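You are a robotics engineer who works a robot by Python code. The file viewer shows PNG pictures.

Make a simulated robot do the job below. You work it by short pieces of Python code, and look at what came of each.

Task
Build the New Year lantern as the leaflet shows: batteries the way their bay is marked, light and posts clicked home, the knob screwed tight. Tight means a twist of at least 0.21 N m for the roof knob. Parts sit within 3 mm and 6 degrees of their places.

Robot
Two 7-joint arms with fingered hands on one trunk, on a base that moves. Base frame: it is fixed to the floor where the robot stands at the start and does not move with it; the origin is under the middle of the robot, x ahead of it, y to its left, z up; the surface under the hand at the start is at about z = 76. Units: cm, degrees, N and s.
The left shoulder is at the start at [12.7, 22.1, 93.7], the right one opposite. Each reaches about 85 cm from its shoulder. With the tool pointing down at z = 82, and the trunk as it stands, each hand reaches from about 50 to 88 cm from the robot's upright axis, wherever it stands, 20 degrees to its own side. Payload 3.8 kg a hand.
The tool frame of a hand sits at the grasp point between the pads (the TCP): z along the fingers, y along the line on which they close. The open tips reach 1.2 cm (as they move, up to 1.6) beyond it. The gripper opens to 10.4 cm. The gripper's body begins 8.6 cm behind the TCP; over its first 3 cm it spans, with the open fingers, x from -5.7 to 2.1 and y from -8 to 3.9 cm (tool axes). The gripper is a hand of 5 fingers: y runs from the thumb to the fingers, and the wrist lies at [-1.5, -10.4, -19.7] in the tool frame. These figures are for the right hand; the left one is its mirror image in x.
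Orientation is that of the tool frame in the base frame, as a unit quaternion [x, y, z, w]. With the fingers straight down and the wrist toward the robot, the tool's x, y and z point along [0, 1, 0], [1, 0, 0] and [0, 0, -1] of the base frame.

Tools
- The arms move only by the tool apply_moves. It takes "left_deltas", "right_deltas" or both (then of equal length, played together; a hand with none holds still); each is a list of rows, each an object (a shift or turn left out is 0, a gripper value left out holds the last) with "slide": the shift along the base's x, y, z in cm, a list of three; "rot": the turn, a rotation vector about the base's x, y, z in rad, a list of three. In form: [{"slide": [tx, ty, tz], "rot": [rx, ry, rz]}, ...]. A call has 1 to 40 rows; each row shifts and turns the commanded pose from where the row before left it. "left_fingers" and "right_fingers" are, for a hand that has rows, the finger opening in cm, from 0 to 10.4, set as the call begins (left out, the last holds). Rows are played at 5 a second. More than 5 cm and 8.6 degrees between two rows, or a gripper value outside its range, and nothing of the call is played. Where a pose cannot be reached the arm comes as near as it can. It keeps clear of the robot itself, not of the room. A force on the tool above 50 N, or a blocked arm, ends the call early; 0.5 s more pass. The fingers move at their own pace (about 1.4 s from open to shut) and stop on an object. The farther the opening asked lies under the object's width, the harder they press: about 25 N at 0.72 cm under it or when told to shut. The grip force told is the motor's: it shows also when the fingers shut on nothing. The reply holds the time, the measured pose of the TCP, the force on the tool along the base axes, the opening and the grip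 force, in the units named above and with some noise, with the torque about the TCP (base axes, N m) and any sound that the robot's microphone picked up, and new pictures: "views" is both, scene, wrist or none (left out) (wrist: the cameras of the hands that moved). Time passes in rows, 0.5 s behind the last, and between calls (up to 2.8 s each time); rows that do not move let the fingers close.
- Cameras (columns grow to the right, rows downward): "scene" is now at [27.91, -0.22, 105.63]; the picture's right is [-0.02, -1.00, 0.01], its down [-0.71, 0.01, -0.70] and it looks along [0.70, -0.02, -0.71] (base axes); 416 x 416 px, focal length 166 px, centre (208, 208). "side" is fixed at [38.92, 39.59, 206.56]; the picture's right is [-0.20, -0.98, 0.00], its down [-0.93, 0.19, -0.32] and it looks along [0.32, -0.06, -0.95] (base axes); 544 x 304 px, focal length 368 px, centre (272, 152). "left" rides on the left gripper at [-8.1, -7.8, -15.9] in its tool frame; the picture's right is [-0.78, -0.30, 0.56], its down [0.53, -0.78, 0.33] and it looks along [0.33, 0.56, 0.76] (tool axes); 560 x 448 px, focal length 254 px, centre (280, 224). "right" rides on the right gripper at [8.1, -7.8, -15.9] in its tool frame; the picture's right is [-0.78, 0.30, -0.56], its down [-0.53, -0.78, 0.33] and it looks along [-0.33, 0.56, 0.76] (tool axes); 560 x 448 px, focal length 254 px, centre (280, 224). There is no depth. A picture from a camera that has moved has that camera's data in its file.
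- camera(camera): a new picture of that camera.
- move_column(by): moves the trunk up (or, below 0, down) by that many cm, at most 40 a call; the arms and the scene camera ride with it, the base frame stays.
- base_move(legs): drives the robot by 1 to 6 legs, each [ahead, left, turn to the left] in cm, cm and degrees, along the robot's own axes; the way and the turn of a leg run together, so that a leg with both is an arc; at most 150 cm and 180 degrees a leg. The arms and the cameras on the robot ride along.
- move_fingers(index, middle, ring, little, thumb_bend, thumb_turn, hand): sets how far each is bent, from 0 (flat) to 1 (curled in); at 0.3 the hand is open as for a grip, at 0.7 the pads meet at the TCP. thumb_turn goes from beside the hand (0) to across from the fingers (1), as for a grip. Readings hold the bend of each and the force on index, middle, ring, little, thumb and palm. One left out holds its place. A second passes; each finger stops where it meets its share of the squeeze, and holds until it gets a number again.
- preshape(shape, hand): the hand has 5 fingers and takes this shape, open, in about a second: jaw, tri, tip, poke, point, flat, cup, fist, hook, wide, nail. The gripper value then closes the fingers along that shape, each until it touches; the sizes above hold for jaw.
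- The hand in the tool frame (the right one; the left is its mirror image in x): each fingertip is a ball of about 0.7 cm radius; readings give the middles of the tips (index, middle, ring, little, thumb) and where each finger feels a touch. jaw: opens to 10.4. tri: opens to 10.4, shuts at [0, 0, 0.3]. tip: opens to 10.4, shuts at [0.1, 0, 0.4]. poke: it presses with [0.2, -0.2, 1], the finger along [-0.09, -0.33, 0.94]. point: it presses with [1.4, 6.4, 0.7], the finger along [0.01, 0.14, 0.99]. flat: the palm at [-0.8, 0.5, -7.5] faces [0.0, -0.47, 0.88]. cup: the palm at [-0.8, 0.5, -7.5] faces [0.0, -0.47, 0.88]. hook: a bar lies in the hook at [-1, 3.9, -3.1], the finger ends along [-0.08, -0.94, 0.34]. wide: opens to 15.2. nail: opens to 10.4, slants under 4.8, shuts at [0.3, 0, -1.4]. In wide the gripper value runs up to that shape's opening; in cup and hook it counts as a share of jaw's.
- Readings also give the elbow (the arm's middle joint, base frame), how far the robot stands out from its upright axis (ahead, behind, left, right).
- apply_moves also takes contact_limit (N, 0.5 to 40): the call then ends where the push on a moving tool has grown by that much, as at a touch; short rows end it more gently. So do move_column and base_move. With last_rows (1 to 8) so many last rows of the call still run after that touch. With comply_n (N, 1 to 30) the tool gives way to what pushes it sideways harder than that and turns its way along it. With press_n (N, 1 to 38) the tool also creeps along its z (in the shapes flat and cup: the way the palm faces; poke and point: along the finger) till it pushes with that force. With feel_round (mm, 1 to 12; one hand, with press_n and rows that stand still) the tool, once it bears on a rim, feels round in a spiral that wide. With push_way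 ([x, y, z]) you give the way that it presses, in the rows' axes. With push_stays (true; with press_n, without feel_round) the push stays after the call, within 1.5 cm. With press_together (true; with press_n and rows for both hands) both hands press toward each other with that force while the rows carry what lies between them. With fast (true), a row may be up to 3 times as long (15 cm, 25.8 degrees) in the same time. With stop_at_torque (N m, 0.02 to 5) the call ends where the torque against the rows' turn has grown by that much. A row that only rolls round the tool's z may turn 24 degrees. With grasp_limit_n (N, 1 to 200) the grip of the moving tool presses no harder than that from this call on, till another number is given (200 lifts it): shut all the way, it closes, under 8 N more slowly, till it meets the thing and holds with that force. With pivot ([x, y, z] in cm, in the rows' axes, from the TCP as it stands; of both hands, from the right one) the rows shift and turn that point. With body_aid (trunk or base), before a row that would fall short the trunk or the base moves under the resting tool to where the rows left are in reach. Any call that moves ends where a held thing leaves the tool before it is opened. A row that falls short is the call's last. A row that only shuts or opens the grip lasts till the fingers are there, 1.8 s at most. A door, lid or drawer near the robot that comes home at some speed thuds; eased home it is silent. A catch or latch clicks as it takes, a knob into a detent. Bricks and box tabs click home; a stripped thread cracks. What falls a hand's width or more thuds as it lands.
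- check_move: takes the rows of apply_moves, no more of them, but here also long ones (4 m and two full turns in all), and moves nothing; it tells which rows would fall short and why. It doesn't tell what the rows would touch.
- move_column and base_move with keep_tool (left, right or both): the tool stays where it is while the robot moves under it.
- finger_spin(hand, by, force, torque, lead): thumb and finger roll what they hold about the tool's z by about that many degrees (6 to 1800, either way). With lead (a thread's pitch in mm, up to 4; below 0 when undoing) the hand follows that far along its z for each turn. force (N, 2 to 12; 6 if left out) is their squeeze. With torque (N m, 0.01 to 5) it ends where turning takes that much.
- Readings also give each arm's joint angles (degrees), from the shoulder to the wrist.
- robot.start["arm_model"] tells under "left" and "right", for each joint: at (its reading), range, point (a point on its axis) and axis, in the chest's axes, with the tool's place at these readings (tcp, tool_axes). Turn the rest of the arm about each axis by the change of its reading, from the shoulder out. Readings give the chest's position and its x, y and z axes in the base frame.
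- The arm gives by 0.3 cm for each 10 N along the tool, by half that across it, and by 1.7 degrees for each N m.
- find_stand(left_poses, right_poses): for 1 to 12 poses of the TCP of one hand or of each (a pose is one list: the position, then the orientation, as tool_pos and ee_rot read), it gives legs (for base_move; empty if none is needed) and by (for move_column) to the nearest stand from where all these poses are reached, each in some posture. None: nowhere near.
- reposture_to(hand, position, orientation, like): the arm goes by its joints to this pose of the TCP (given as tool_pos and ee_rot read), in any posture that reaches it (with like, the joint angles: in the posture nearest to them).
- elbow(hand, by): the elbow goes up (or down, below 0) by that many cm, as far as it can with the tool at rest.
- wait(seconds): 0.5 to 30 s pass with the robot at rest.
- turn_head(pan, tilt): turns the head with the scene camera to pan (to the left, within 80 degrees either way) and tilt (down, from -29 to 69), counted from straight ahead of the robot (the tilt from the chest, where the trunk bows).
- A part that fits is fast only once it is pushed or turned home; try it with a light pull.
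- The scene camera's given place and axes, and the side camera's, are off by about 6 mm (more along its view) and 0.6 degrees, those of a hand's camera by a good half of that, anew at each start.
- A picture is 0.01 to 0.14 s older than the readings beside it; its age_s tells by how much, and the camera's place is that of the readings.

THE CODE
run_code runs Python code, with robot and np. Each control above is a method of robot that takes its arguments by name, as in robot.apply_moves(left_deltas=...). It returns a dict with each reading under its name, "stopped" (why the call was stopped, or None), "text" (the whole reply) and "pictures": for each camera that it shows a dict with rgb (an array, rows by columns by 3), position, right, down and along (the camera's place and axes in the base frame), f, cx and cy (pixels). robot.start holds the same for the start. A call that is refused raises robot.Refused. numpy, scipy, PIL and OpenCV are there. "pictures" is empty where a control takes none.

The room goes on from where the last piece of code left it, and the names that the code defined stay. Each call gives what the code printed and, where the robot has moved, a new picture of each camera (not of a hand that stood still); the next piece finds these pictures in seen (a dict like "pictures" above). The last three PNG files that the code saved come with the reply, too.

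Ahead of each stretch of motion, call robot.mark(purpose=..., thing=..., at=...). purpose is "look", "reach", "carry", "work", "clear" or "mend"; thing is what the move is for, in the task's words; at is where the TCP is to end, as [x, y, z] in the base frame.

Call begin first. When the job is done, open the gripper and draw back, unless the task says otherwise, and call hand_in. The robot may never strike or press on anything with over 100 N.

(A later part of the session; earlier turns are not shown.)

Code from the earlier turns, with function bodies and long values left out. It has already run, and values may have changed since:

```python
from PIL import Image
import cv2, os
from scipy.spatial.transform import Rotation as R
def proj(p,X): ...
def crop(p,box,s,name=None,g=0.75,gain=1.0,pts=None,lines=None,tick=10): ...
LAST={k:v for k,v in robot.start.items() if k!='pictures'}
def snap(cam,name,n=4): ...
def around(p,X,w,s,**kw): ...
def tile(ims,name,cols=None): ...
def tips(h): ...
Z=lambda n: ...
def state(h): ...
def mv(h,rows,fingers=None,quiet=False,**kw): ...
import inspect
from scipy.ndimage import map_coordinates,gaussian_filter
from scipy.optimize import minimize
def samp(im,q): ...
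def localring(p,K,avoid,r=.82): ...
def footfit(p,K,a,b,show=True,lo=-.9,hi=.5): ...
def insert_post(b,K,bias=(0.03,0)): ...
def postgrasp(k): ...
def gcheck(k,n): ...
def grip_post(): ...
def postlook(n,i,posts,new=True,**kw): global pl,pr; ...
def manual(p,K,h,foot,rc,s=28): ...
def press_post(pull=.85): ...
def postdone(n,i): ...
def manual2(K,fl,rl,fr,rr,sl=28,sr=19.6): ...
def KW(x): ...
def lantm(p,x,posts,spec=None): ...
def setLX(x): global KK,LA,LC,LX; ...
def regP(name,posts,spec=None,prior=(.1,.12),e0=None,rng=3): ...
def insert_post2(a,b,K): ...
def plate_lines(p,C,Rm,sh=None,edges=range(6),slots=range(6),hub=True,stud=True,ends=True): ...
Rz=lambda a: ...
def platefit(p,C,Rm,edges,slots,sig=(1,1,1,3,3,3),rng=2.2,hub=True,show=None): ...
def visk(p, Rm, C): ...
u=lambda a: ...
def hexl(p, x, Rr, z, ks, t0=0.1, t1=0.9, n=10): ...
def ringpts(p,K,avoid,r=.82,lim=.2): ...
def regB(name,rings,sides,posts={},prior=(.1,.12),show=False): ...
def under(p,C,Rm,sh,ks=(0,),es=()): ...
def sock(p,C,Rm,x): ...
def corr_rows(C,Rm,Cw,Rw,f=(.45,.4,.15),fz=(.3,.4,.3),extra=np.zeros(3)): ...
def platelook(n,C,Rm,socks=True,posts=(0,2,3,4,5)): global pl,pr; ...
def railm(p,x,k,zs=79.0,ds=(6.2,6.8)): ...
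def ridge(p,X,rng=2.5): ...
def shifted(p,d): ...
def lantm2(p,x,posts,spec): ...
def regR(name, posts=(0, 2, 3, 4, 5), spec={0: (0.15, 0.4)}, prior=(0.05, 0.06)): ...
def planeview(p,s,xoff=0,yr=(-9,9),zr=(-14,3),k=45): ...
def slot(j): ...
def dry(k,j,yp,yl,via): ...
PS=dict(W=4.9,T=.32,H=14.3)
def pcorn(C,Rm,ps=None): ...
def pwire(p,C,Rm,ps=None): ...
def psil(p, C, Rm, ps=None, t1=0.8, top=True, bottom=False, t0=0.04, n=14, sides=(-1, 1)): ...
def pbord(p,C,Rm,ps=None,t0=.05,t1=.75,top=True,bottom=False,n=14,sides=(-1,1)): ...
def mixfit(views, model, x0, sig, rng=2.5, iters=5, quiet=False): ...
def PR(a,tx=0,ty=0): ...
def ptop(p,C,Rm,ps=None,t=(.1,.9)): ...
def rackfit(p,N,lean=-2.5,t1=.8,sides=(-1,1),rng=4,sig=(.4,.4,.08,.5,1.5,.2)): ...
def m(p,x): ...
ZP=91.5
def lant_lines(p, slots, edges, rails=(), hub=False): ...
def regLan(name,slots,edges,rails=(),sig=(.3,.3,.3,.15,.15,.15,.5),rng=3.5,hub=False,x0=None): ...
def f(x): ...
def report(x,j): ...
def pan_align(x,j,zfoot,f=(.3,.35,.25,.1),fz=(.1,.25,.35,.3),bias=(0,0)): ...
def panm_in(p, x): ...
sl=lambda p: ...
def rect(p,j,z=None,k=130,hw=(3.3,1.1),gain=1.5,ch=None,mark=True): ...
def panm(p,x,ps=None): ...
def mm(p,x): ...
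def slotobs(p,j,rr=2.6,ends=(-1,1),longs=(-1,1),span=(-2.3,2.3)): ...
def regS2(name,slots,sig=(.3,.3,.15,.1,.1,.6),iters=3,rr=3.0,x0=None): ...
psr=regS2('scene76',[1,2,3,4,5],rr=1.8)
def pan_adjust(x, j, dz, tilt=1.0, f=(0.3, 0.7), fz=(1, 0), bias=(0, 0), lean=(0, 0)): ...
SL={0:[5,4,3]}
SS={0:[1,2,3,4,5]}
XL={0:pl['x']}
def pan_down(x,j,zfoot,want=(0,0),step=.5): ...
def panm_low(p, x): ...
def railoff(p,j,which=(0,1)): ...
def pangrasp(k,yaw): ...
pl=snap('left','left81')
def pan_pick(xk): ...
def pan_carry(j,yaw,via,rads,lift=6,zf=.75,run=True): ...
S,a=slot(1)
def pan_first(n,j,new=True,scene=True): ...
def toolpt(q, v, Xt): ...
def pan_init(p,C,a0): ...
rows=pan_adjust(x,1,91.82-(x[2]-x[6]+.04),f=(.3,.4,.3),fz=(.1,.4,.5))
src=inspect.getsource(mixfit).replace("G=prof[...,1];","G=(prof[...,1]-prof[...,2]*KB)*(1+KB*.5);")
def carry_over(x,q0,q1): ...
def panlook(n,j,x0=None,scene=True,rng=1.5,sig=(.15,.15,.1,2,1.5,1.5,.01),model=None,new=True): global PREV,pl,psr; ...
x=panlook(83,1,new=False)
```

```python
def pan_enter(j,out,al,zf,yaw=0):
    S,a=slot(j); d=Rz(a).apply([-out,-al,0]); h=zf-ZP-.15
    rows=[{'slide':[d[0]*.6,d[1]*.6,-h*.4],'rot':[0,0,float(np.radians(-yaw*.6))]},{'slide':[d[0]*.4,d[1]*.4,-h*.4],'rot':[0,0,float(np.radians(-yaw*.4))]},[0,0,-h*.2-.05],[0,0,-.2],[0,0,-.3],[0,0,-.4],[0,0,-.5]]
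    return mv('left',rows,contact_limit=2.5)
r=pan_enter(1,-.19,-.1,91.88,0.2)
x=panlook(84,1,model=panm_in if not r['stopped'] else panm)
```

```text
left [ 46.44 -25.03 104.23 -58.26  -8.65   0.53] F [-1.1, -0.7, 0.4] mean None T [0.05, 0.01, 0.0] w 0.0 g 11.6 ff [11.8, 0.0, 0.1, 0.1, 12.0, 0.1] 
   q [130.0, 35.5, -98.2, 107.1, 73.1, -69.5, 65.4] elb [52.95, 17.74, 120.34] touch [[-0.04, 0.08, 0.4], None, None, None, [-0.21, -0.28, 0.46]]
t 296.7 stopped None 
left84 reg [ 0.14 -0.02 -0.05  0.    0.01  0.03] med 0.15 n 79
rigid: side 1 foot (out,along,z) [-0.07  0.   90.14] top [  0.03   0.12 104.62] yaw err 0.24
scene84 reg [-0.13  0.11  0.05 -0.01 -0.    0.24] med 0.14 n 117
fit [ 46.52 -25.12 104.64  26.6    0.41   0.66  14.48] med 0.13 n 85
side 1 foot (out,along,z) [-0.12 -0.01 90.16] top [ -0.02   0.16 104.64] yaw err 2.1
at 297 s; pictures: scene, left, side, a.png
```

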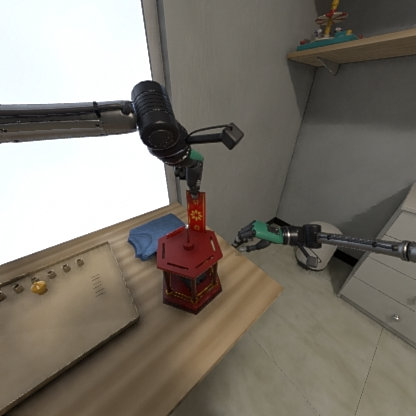

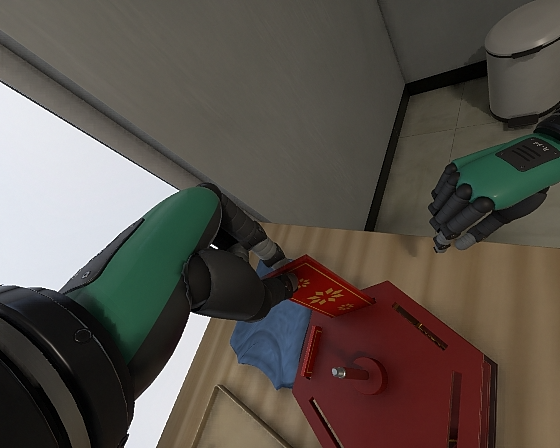

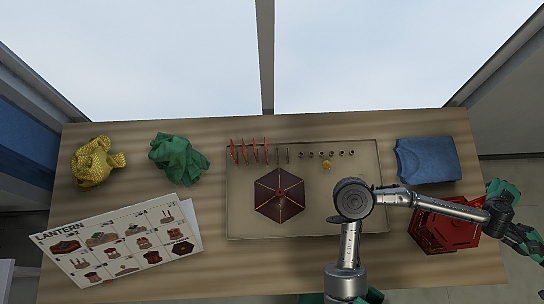

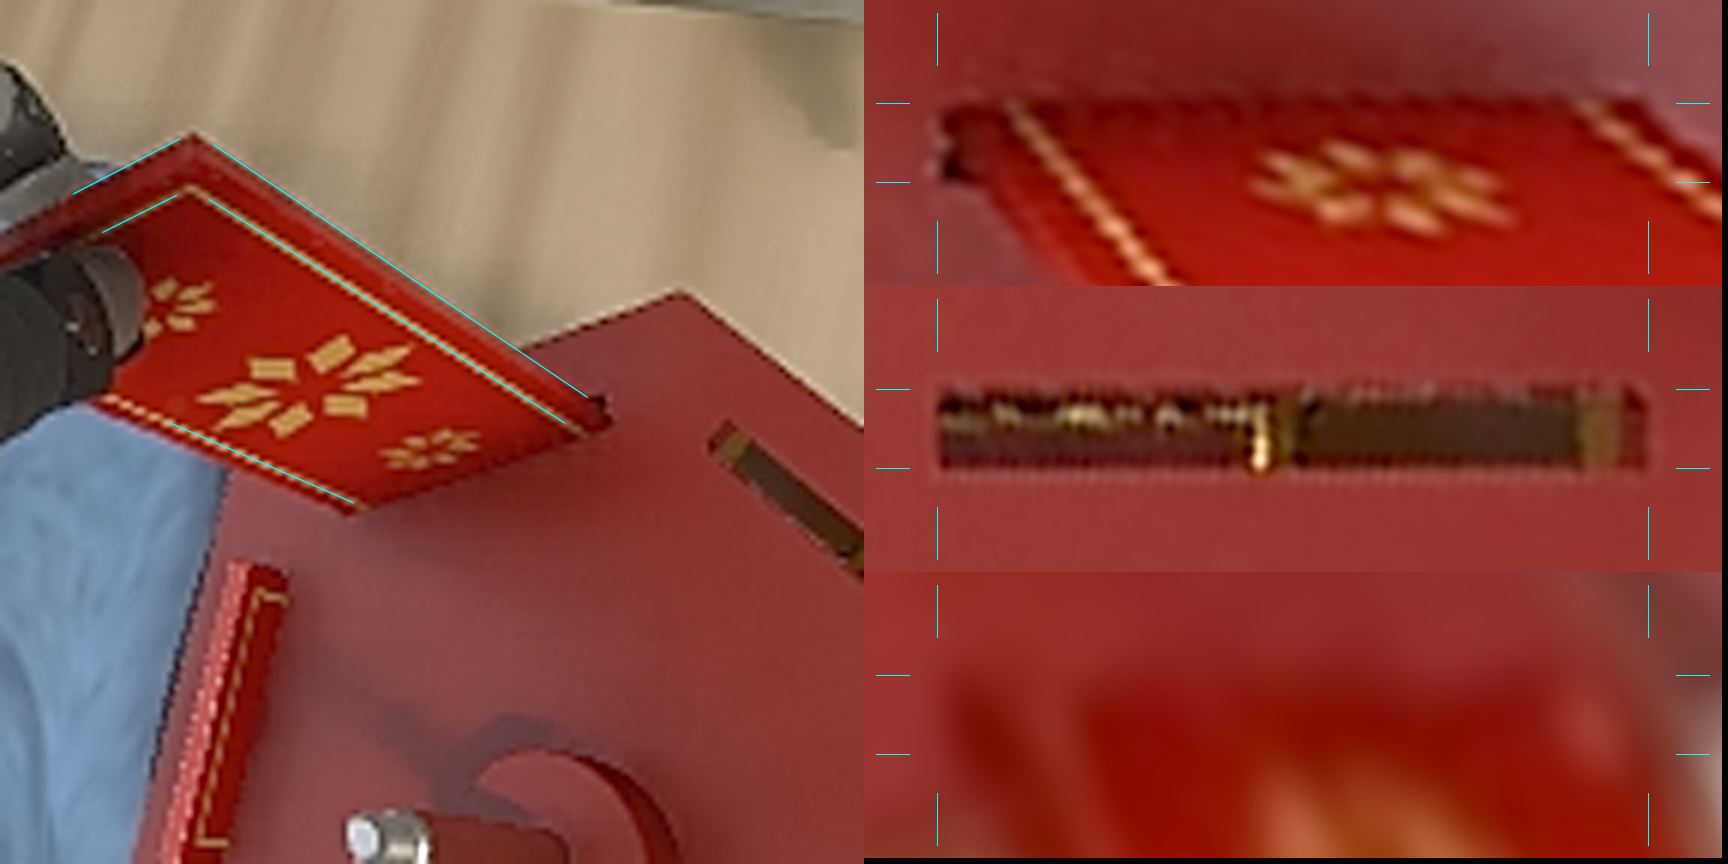

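```python
def pan_down(x,j,zfoot,want=(0,0),lean=(0,0),step=.5,tilt=1.0):
    S,a=slot(j); top=Rz(a).inv().apply(x[:3]-S); dz=zfoot-(x[2]-x[6]); d=Rz(a).apply([want[0]-top[0],want[1]-top[1],0]); n=int(np.ceil(abs(dz)/step))
    dw=Rz(a).apply([lean[0],lean[1],-x[6]]); rv=np.cross(PR(*x[3:6]).apply([0,0,-1]),dw/np.linalg.norm(dw))*tilt; m=min(n,8); print('down',dz,'shift',d,'rot',np.degrees(rv))
    return [{'slide':[float(d[0]/m*(k<m)),float(d[1]/m*(k<m)),float(dz/n)],'rot':[float(v/m*(k<m)) for v in rv]} for k in range(n)]
xa=x.copy(); xa[:3]=(x[:3]+np.r_[S[:2],104.62]+Rz(a).apply([.03,.12,0]))/2; xa[3]=a+90+.5; xa[5]=.55
r=mv('left',pan_down(xa,1,79.6)+Z(1),contact_limit=3)
snap('left','left85'); snap('right','right85'); ps=snap('scene','scene85'); pl=regS2('left85',[2,3],x0=XL[1]); xr=carry_over(xa,PREV[1],pl); report(xr,1)
pr=regR('right85',posts=(2,3,4,5))
tile([around(pl,np.r_[S[:2],92],72,6,gain=1.4,lines=pwire(pl,xr[:3],PR(*xr[3:6]))),around(pr,np.r_[S[:2],85],72,6,gain=1.5),around(pr,np.r_[S[:2],79.5],24,18,gain=1.7,lines=pwire(pr,xr[:3],PR(*xr[3:6])))],'a.png',2)
```

```text
down -10.549477889575357 shift [-0.13 -0.05  0.  ] rot [-0.14 -0.67 -0.  ]
left [ 46.28 -25.38  93.9  -58.35  -9.19   0.81] F [0.4, 0.2, -1.7] mean None T [0.04, 0.0, -0.02] w 0.01 g 12.1 ff [11.6, 0.1, 0.1, 0.1, 12.3, 0.0] 
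   q [121.4, 35.4, -105.8, 112.1, 57.5, -63.4, 76.3] elb [53.82, 16.27, 116.28] touch [[-0.24, 0.12, 0.29], None, None, None, [-0.18, -0.31, 0.41]]
t 301.7 stopped None 
left85 reg [ 0.04  0.04 -0.08  0.    0.   -0.07] med 0.21 n 50
side 1 foot (out,along,z) [ 0.18 -0.22 79.71] top [ 0.15 -0.19 94.19] yaw err 0.4
fit [ 0.02  0.01 -0.06] med res 0.1 n 125
at 302 s; pictures: scene, left, side, a.png
```

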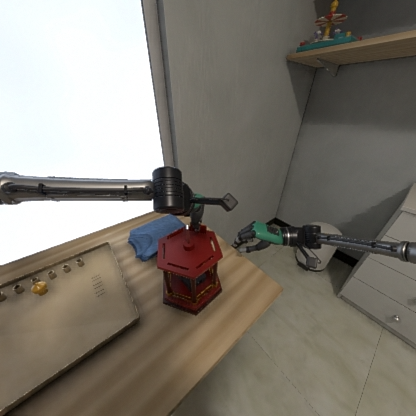

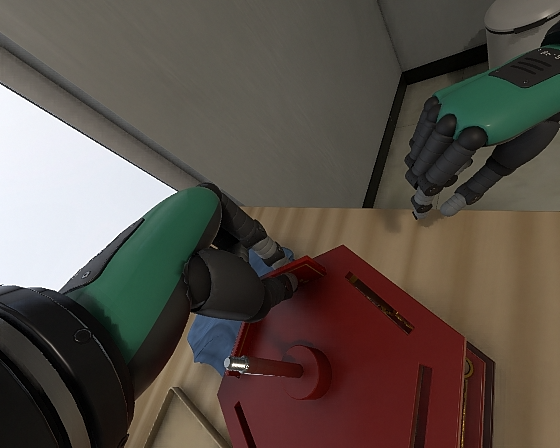

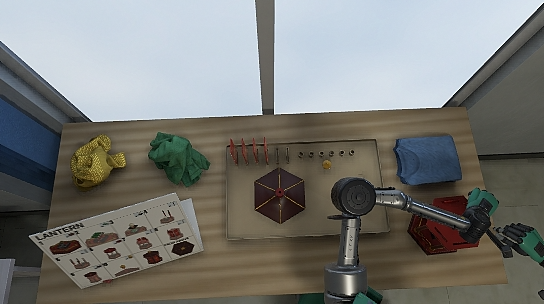

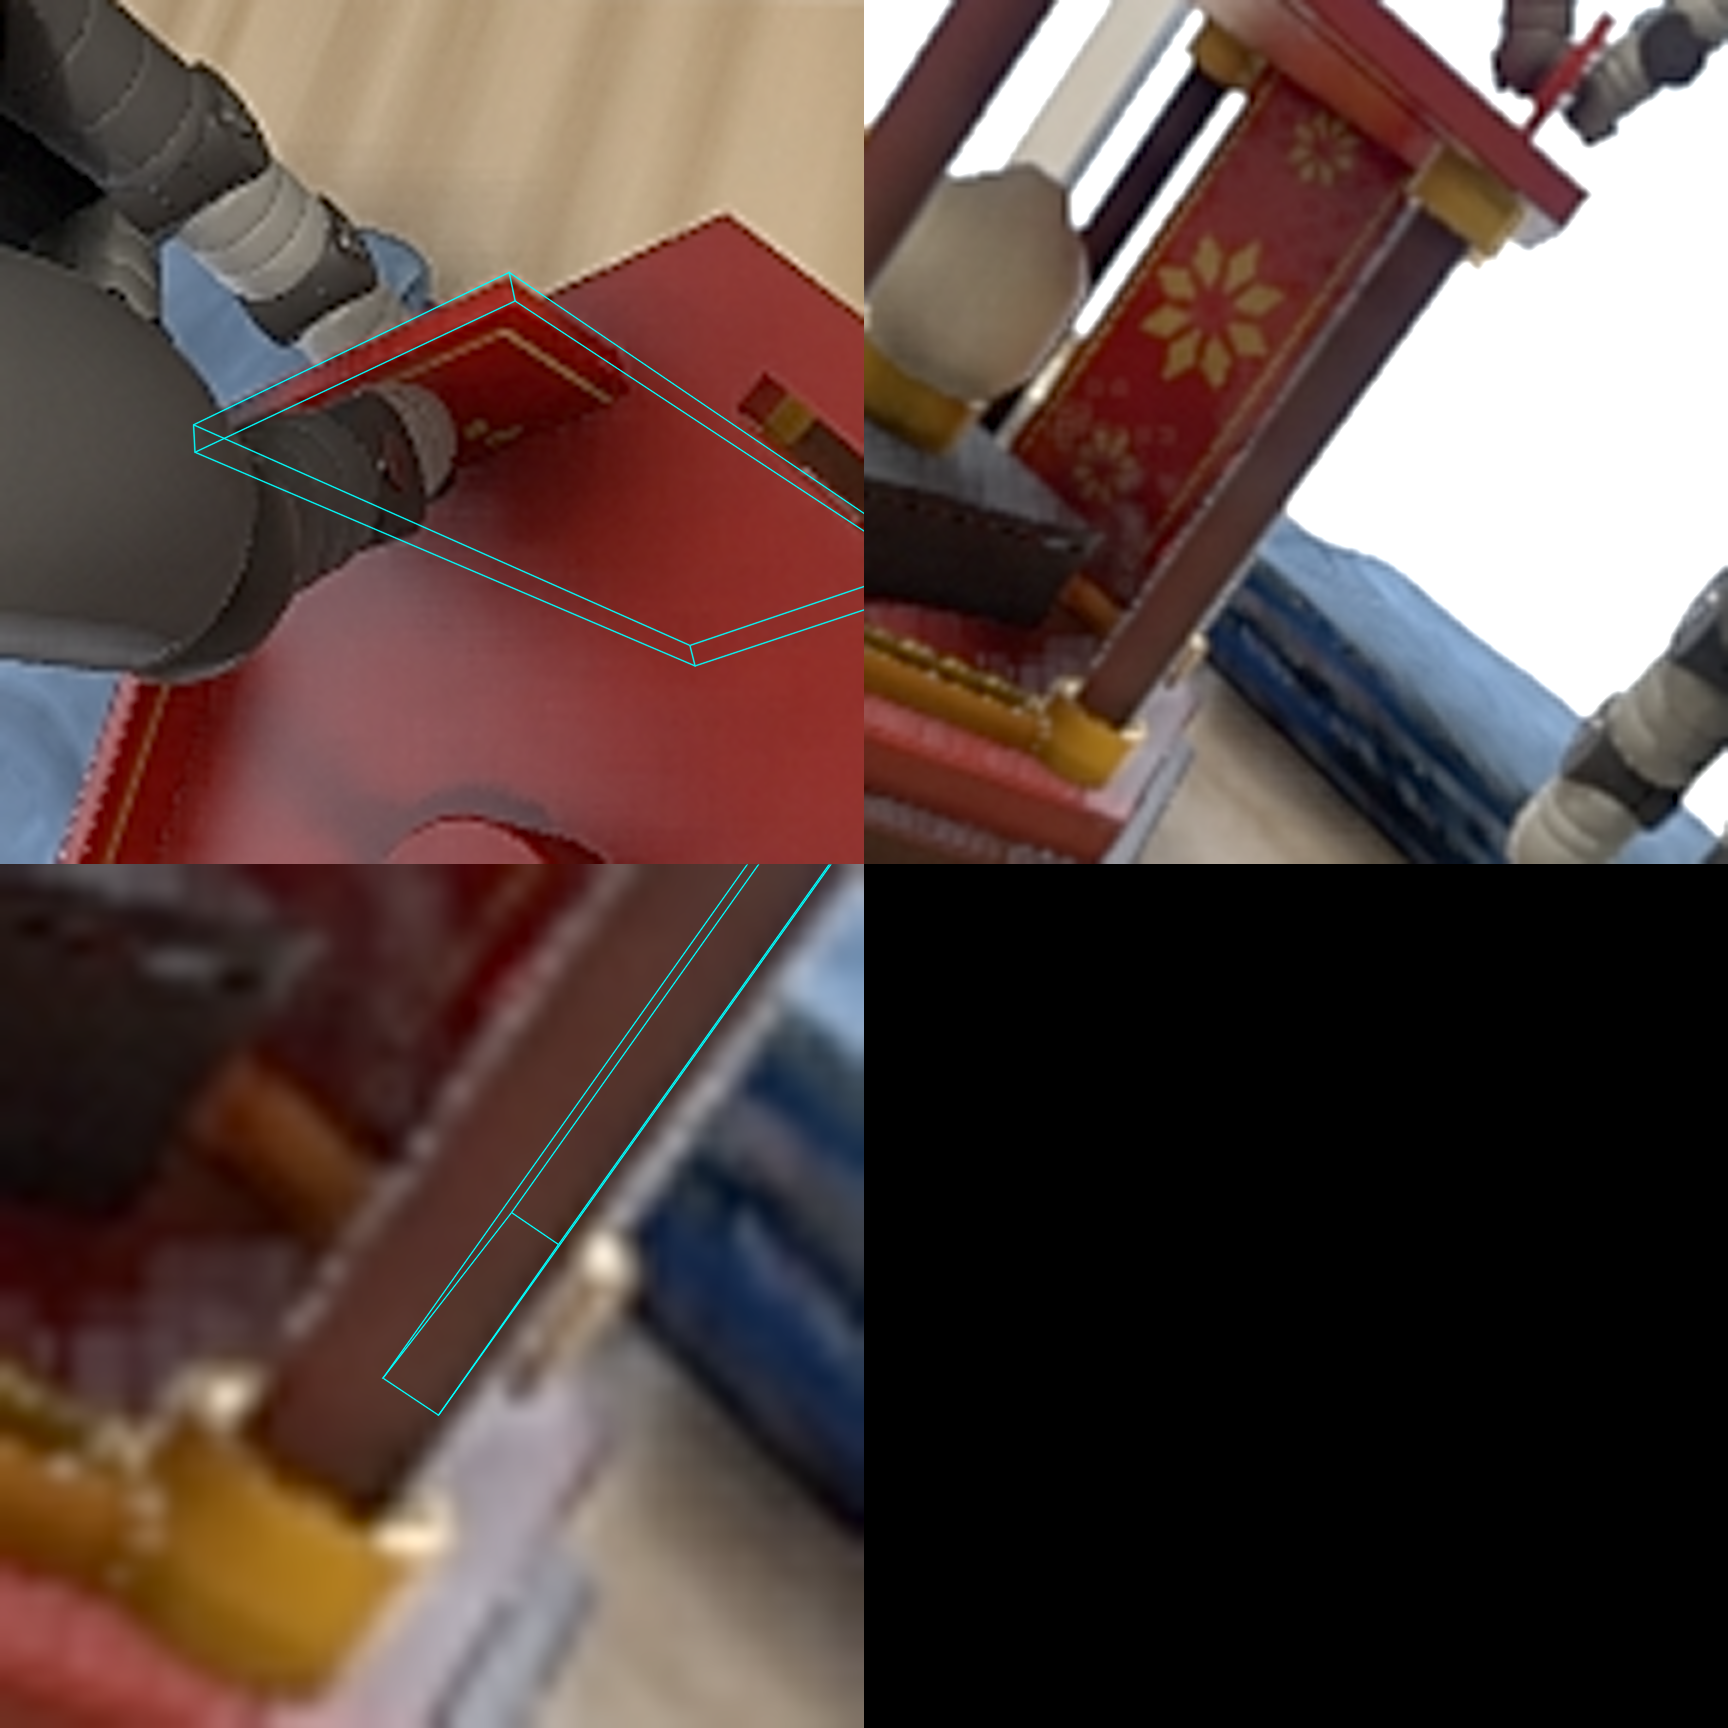

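```python
d=Rz(a).apply([-.12,.16,0])
r=mv('left',[[d[0],d[1],-.15],[0,0,-.25],[0,0,-.3],[0,0,-.3],[0,0,-.25]]+Z(1),contact_limit=2.5)
snap('left','left86'); snap('right','right86'); pl=regS2('left86',[2,3],x0=pl['x']); xr=carry_over(xa,PREV[1],pl); report(xr,1)
pr=regR('right86',posts=(2,3,4,5))
tile([around(pl,np.r_[S[:2],92],56,7,gain=1.4,lines=pwire(pl,xr[:3],PR(*xr[3:6]))),around(pr,np.r_[S[:2],85],78,5,gain=1.5)],'a.png',2)
```

```text
left [ 46.42 -25.01  93.09 -58.32  -9.25   0.85] F [0.5, -0.1, -0.7] mean None T [0.0, -0.02, 0.01] w 0.03 g 12.4 ff [11.8, 0.0, 0.1, 0.0, 11.7, 0.0] 
   q [120.5, 36.0, -106.1, 112.8, 56.1, -63.3, 76.9] elb [53.96, 16.54, 116.09] touch [[-0.18, 0.09, 0.4], None, None, None, [-0.17, -0.34, 0.33]]
t 303.3 stopped stopped in row 6 (left hand): the force on the tool changed by as much as was asked; the commanded pose now lies on the row's line, as far along as the tool got 
left86 reg [-0.08 -0.04 -0.07  0.    0.    0.08] med 0.24 n 50
side 1 foot (out,along,z) [-0.05 -0.05 78.96] top [-0.07 -0.02 93.44] yaw err 0.51
fit [-0.01 -0.   -0.01] med res 0.11 n 126
at 303 s; pictures: scene, left, side, a.png
```

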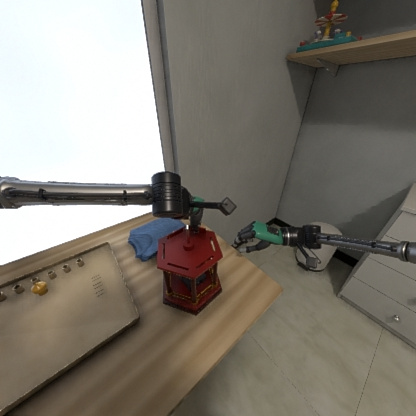

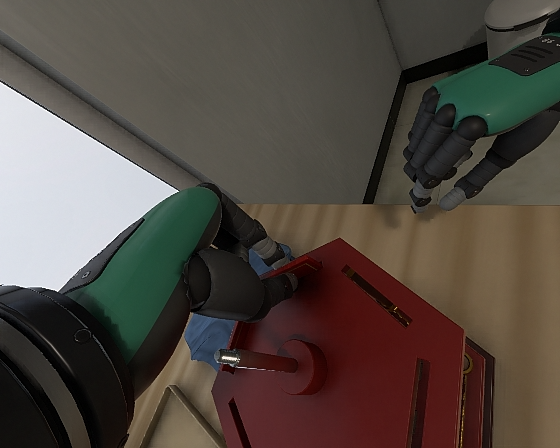

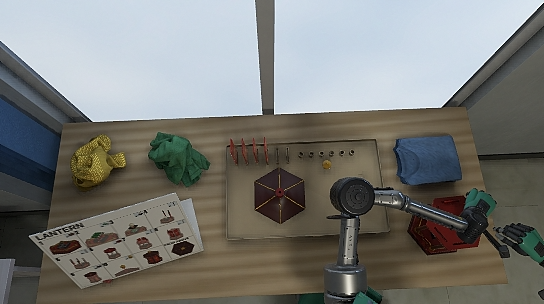

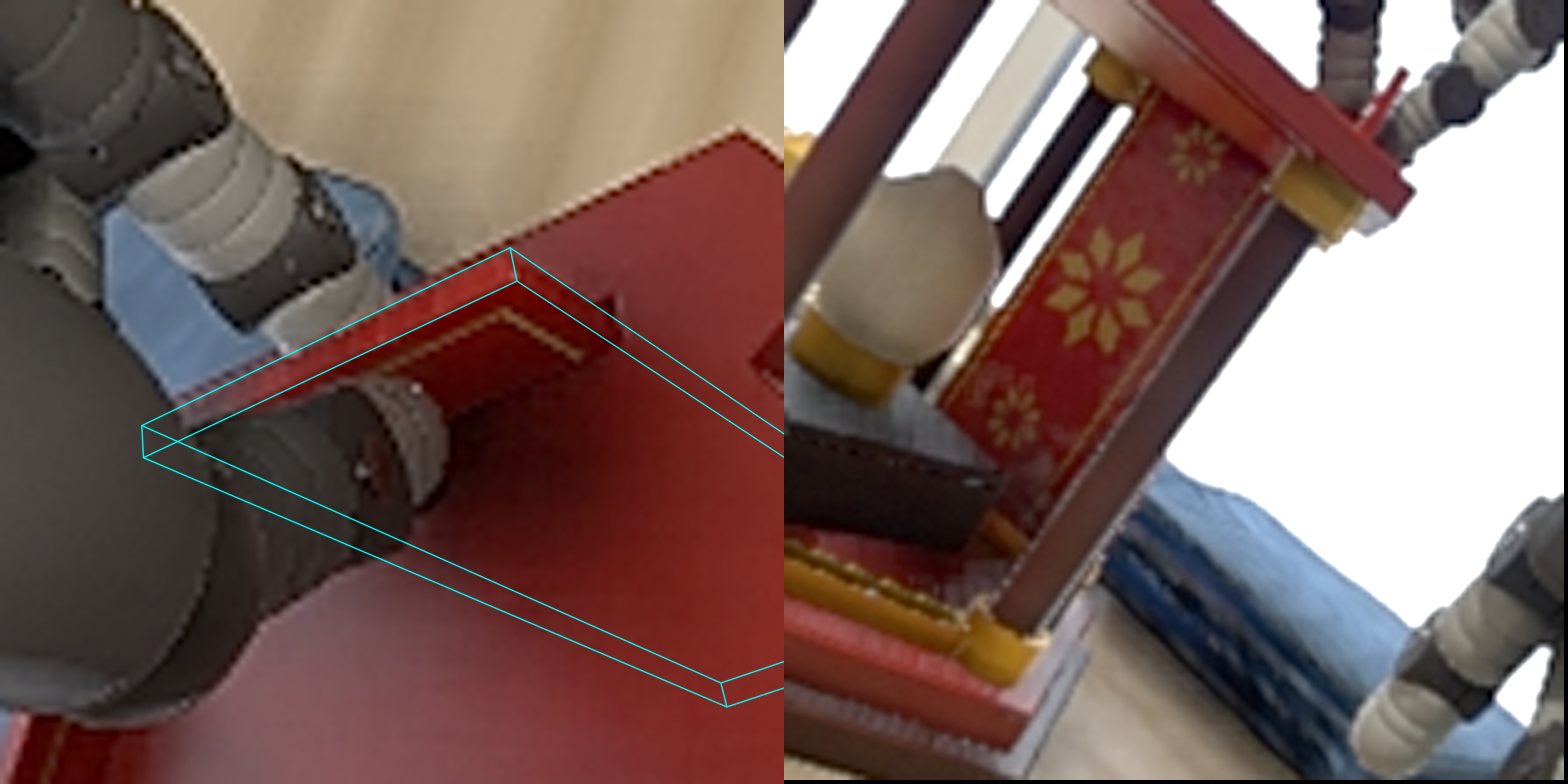

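```python
p80=regR('right80',posts=(2,3,4,5)); p85=regR('right85',posts=(2,3,4,5))
def upv(p,j,yr=(-1.6,1.6),zr=(77.5,95),k=50,al=0,gain=1.7):
    S,a=slot(j); oo,zz=np.meshgrid(np.arange(yr[0],yr[1],1/k),np.arange(zr[1],zr[0],-1/k))
    X=Rz(a).apply(np.stack([oo,al+0*oo,zz],-1).reshape(-1,3))+np.r_[S[:2],0]; q=(proj(p,X).reshape(*oo.shape,2)-.5).astype(np.float32)
    im=cv2.remap(p['f32'].astype(np.float32),q[...,0],q[...,1],cv2.INTER_CUBIC); return np.ascontiguousarray((255*np.clip(im*gain/255,0,1)**.8).astype(np.uint8))
tile([upv(p,1,yr=(-2.5,2.5),k=55) for p in (p80,p85,pr)],'a.png'); print(LAST['left_fingertips'],tips('left')[[0,4]])
print(Rz(a).inv().apply(pr['position']-S))
```

```text
fit [-0.01  0.01 -0.02] med res 0.11 n 126
fit [ 0.02  0.01 -0.06] med res 0.1 n 125
[[-0.2, 0.45, 0.32], [0.76, -0.18, -5.84], [2.45, -0.4, -6.5], [3.73, -0.47, -7.14], [-0.05, -0.87, 0.29]] [[ 46.51 -25.53  92.85]
 [ 45.95 -24.34  92.67]]
[  0.52 -30.41  88.21]
at 303 s; pictures: a.png
```

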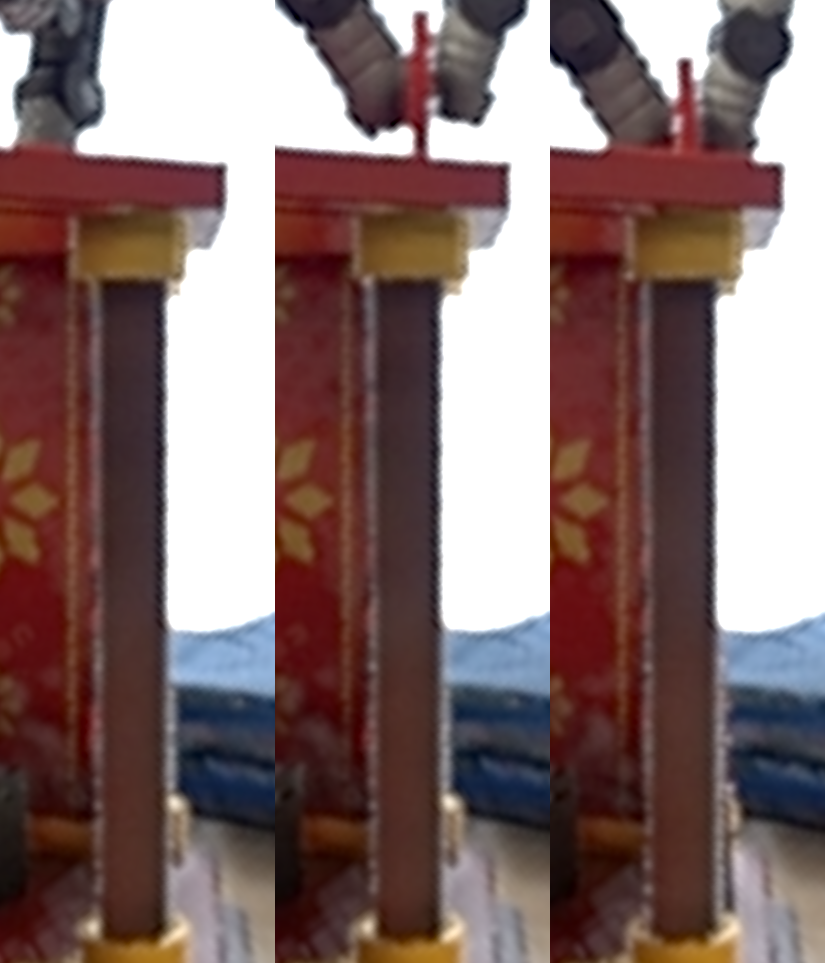

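```python
robot.mark(purpose='mend',thing='panel',at=[46.45,-25.15,92.9])
d=Rz(a).apply([.13,-.02,0])
r=mv('left',[[0,0,.2],[d[0],d[1],.05]]+Z(1))
snap('left','left87'); snap('right','right87'); pl=regS2('left87',[2,3],x0=pl['x']); xr=carry_over(xa,PREV[1],pl); report(xr,1)
p86=pr; pr=regR('right87',posts=(2,3,4,5))
dif=lambda p:np.clip(128+3*(upv(p,1,yr=(-2.5,2.5),k=55).astype(int)-upv(p80,1,yr=(-2.5,2.5),k=55)),0,255).astype(np.uint8)
tile([upv(p,1,yr=(-2.5,2.5),k=55) for p in (p85,p86,pr)]+[dif(p) for p in (p85,p86,pr)],'a.png')
```

```text
left [ 46.43 -25.12  93.23 -58.31  -9.28   0.77] F [0.3, -0.6, 0.4] mean None T [0.03, 0.0, 0.01] w 0.03 g 12.1 ff [11.6, 0.1, 0.0, 0.1, 11.7, 0.1] 
   q [120.7, 35.9, -105.9, 112.7, 56.4, -63.3, 76.7] elb [53.96, 16.54, 116.09] touch [[-0.23, 0.14, 0.23], None, None, None, [-0.22, -0.24, 0.37]]
t 303.9 stopped None 
left87 reg [-0.02  0.17 -0.04  0.    0.   -0.01] med 0.2 n 50
side 1 foot (out,along,z) [ 0.01 -0.08 79.14] top [-0.03 -0.01 93.62] yaw err 0.42
fit [ 0.02 -0.   -0.01] med res 0.1 n 124
at 304 s; pictures: scene, side, a.png
```

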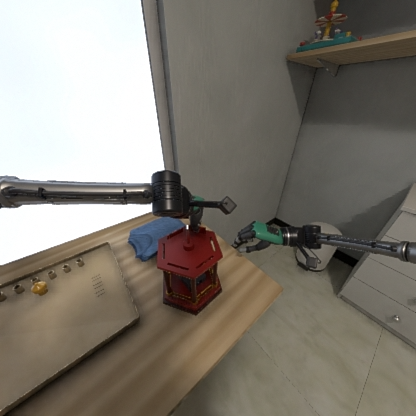

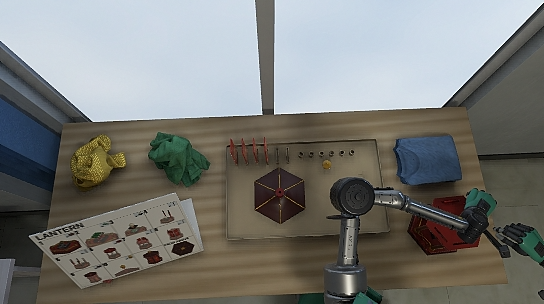

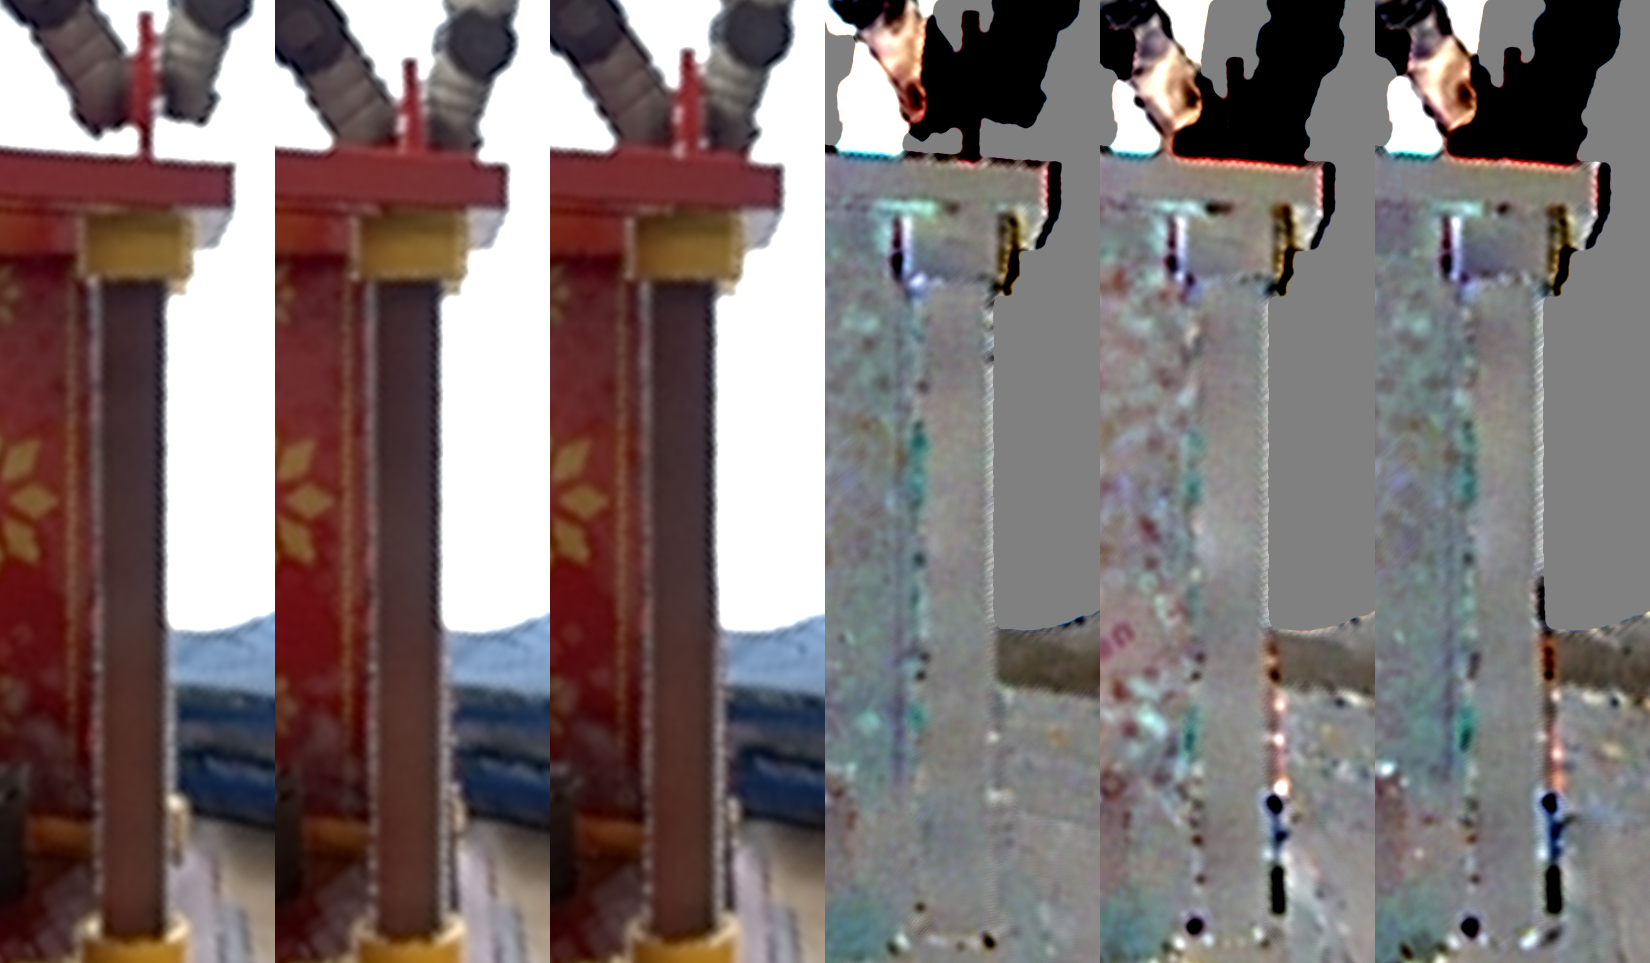

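```python
Ps=[regS2(n,[2,3],x0=x0_) for n,x0_ in (('left85',[.04,.04,-.08,0,0,0]),('left86',[-.08,-.04,-.07,0,0,0]),('left87',[0,.17,-.04,0,0,0]))]
ims=[crop(p,(285,245,335,290),12,gain=2.2) for p in Ps]+[rect(p,1,k=180,gain=2.2)[:,:600] for p in Ps]
tile(ims,'a.png',3)
```

```text
left85 reg [ 0.04  0.05 -0.08  0.    0.   -0.08] med 0.22 n 50
left86 reg [-0.08 -0.04 -0.07  0.    0.    0.06] med 0.23 n 50
left87 reg [-0.02  0.17 -0.05  0.    0.    0.02] med 0.19 n 50
at 304 s; pictures: a.png
```

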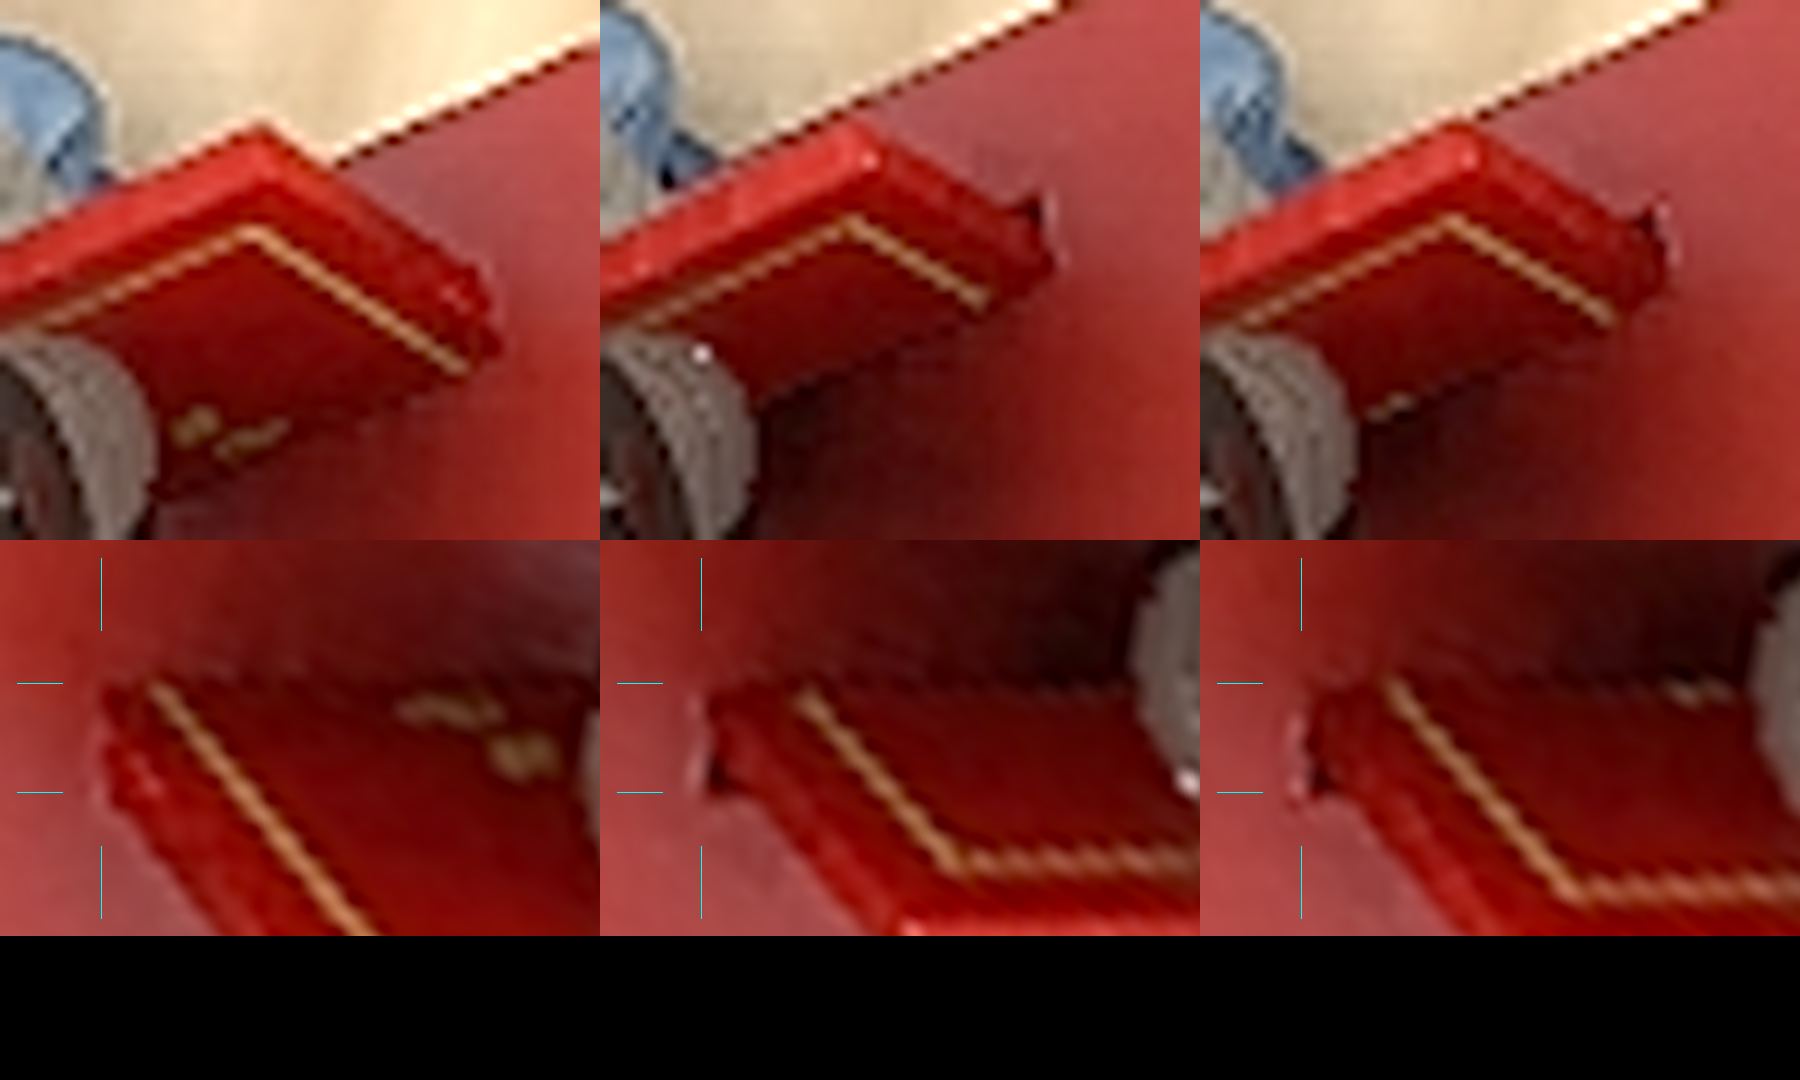

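```python
n_=u(a); rv=np.cross([0,0,-1],-n_)*np.radians(2.6); print(rv, np.cross(rv,[0,0,-14.3])@n_)
d=n_*.10
r=mv('left',[{'slide':[float(d[0]/2),float(d[1]/2),0.03],'rot':[float(v/2) for v in rv]}]*2+[[0,0,-.15],[0,0,-.2],[0,0,-.25],[0,0,-.15]]+Z(1),contact_limit=2.5)
snap('left','left88'); snap('right','right88'); pl=regS2('left88',[2,3],x0=pl['x']); xr=carry_over(xa,PREV[1],pl); report(xr,1)
p87=pr; pr=regR('right88',posts=(2,3,4,5))
tile([upv(p,1,yr=(-2.5,2.5),k=55) for p in (p87,pr)]+[dif(p) for p in (p87,pr)],'a.png')
```

```text
[0.04 0.02 0.  ] -0.6489134158914918
left [ 46.41 -25.32  93.06 -58.32  -7.05   1.06] F [-0.4, 1.0, 0.9] mean None T [0.0, 0.04, -0.04] w 0.04 g 12.4 ff [11.9, 0.1, 0.0, 0.0, 14.2, 0.0] 
   q [120.3, 34.7, -105.5, 110.4, 59.5, -63.7, 74.3] elb [54.03, 15.88, 116.27] touch [[-0.1, 0.06, 0.34], None, None, None, [-0.2, -0.4, 0.42]]
t 305.6 stopped stopped in row 6 (left hand): the force on the tool changed by as much as was asked; the commanded pose now lies on the row's line, as far along as the tool got 
left88 reg [ 0.05  0.1  -0.15  0.01  0.   -0.01] med 0.25 n 50
side 1 foot (out,along,z) [-0.38 -0.15 78.93] top [ 0.16 -0.08 93.4 ] yaw err 0.48
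fit [ 0.04 -0.02 -0.08] med res 0.11 n 124
at 306 s; pictures: scene, side, a.png
```

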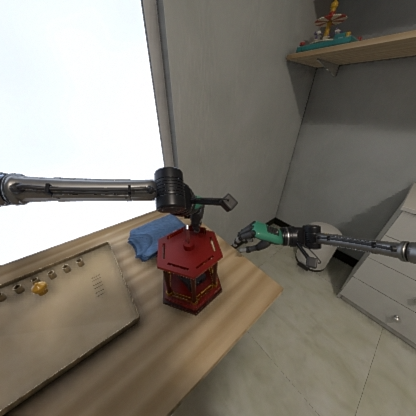

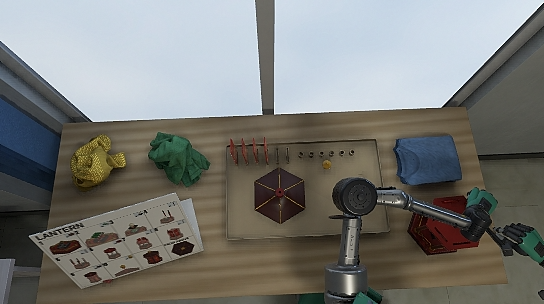

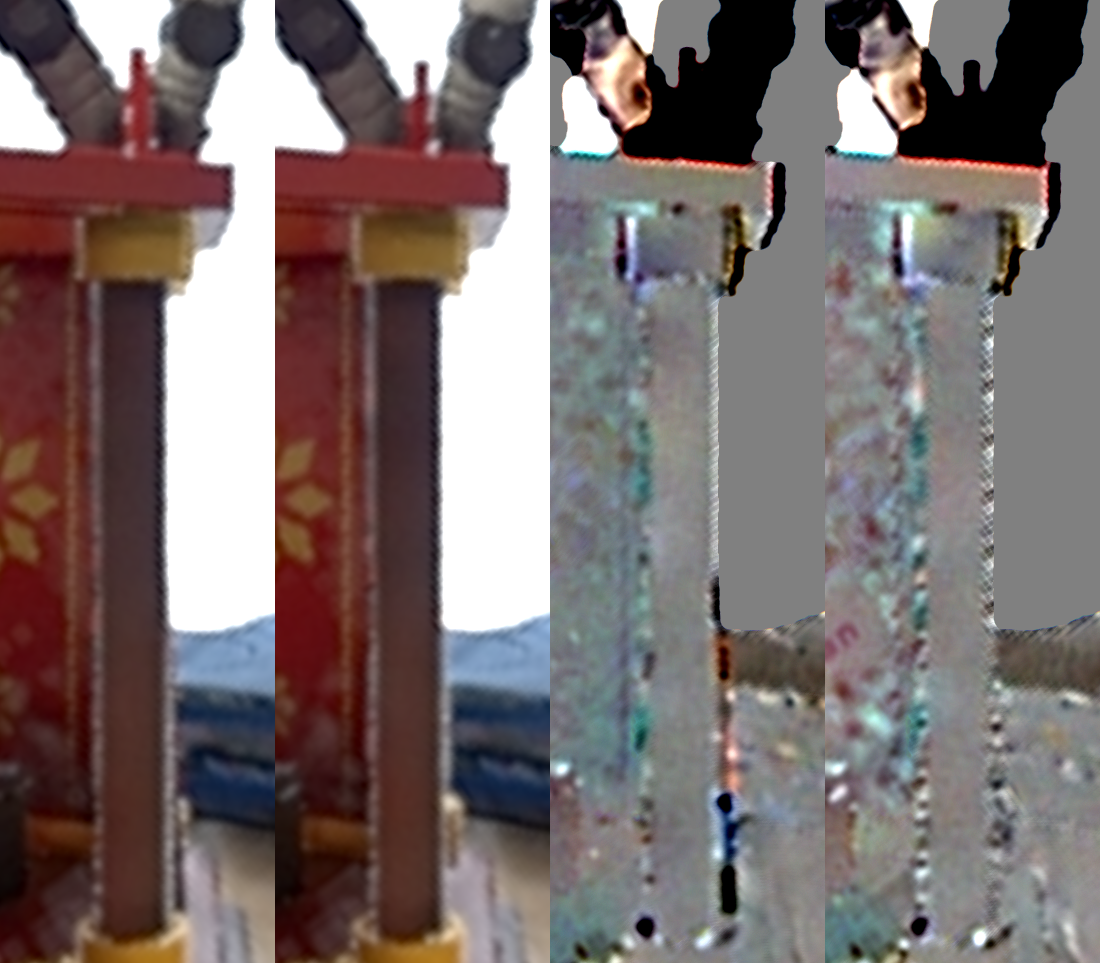

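```python
rv=np.cross([0,0,-1],-n_)*np.radians(.5); d=-n_*.04
r=mv('left',[{'slide':[float(d[0]),float(d[1]),0.06],'rot':[float(v) for v in rv]}]+Z(1),quiet=True)
c=state('left'); robot.mark(purpose='clear',thing='panel',at=[float(c[0]),float(c[1]),98.0])
r=mv('left',Z(2),fingers=1.9); print(r.get('heard'))
snap('left','left89'); snap('right','right89'); pl=regS2('left89',[2,3],x0=pl['x']); pr=regR('right89',posts=(2,3,4,5))
tile([upv(pr,1,yr=(-2.5,2.5),k=50),dif(pr)[:875],around(pl,np.r_[S[:2],92],48,9,gain=1.8,lines=pwire(pl,np.r_[S[:2],92.75],Rz(a+90)))],'a.png')
```

```text
left [ 46.43 -25.31  93.11 -58.3   -6.53   0.81] F [-0.2, -0.6, 2.4] mean [0.03, -0.19, 0.5] T [0.02, 0.02, -0.01] w 1.94 g 0.1 ff [0.0, 0.1, 0.1, 0.0, 2.2, 0.1] 
   q [120.4, 34.6, -105.2, 110.0, 60.4, -63.8, 73.6] elb [54.01, 15.84, 116.47] touch [None, None, None, None, [-0.39, -2.15, 1.23]]
t 307.7 stopped None 
None
left89 reg [-0.   -0.02 -0.03 -0.    0.   -0.07] med 0.27 n 50
fit [ 0.01 -0.01 -0.  ] med res 0.11 n 123
at 308 s; pictures: scene, left, side
```

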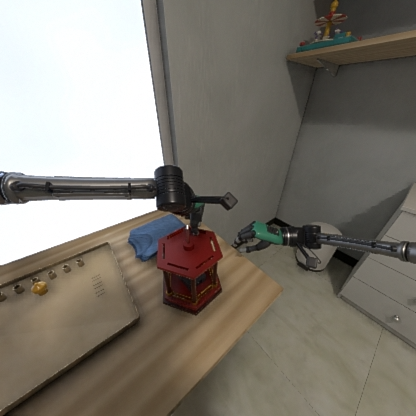

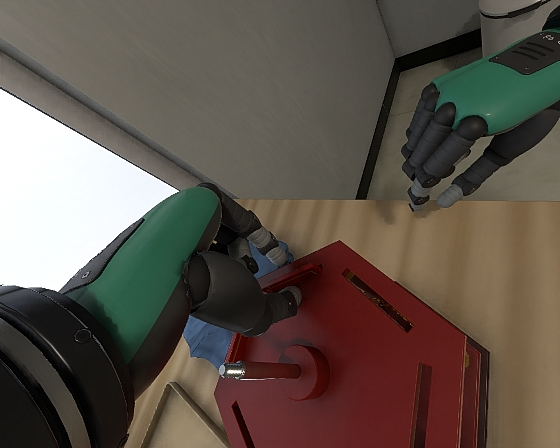

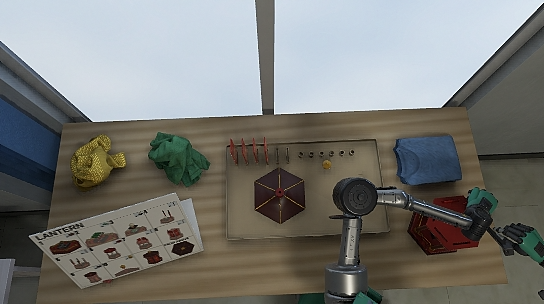

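```python
print(Image.open('a.png').size)
tile([upv(pr,1,yr=(-2.5,2.5),k=55),dif(pr),around(pl,np.r_[S[:2],92],48,10,gain=1.8,lines=pwire(pl,np.r_[S[:2],92.75],Rz(a+90)))[:,200:]],'b.png')
```

```text
(2592, 875)
at 308 s; pictures: none, as the robot has not moved
```

```python
def hcat(ims,name):
    H_=max(i.shape[0] for i in ims); Image.fromarray(np.hstack([np.pad(i,((0,H_-i.shape[0]),(0,4),(0,0))) for i in ims])).save(name)
hcat([upv(pr,1,yr=(-2.5,2.5),k=55),dif(pr),around(pl,np.r_[S[:2],92],48,10,gain=1.8,lines=pwire(pl,np.r_[S[:2],92.75],Rz(a+90)))],'a.png')
```

```text
at 308 s; pictures: a.png
```

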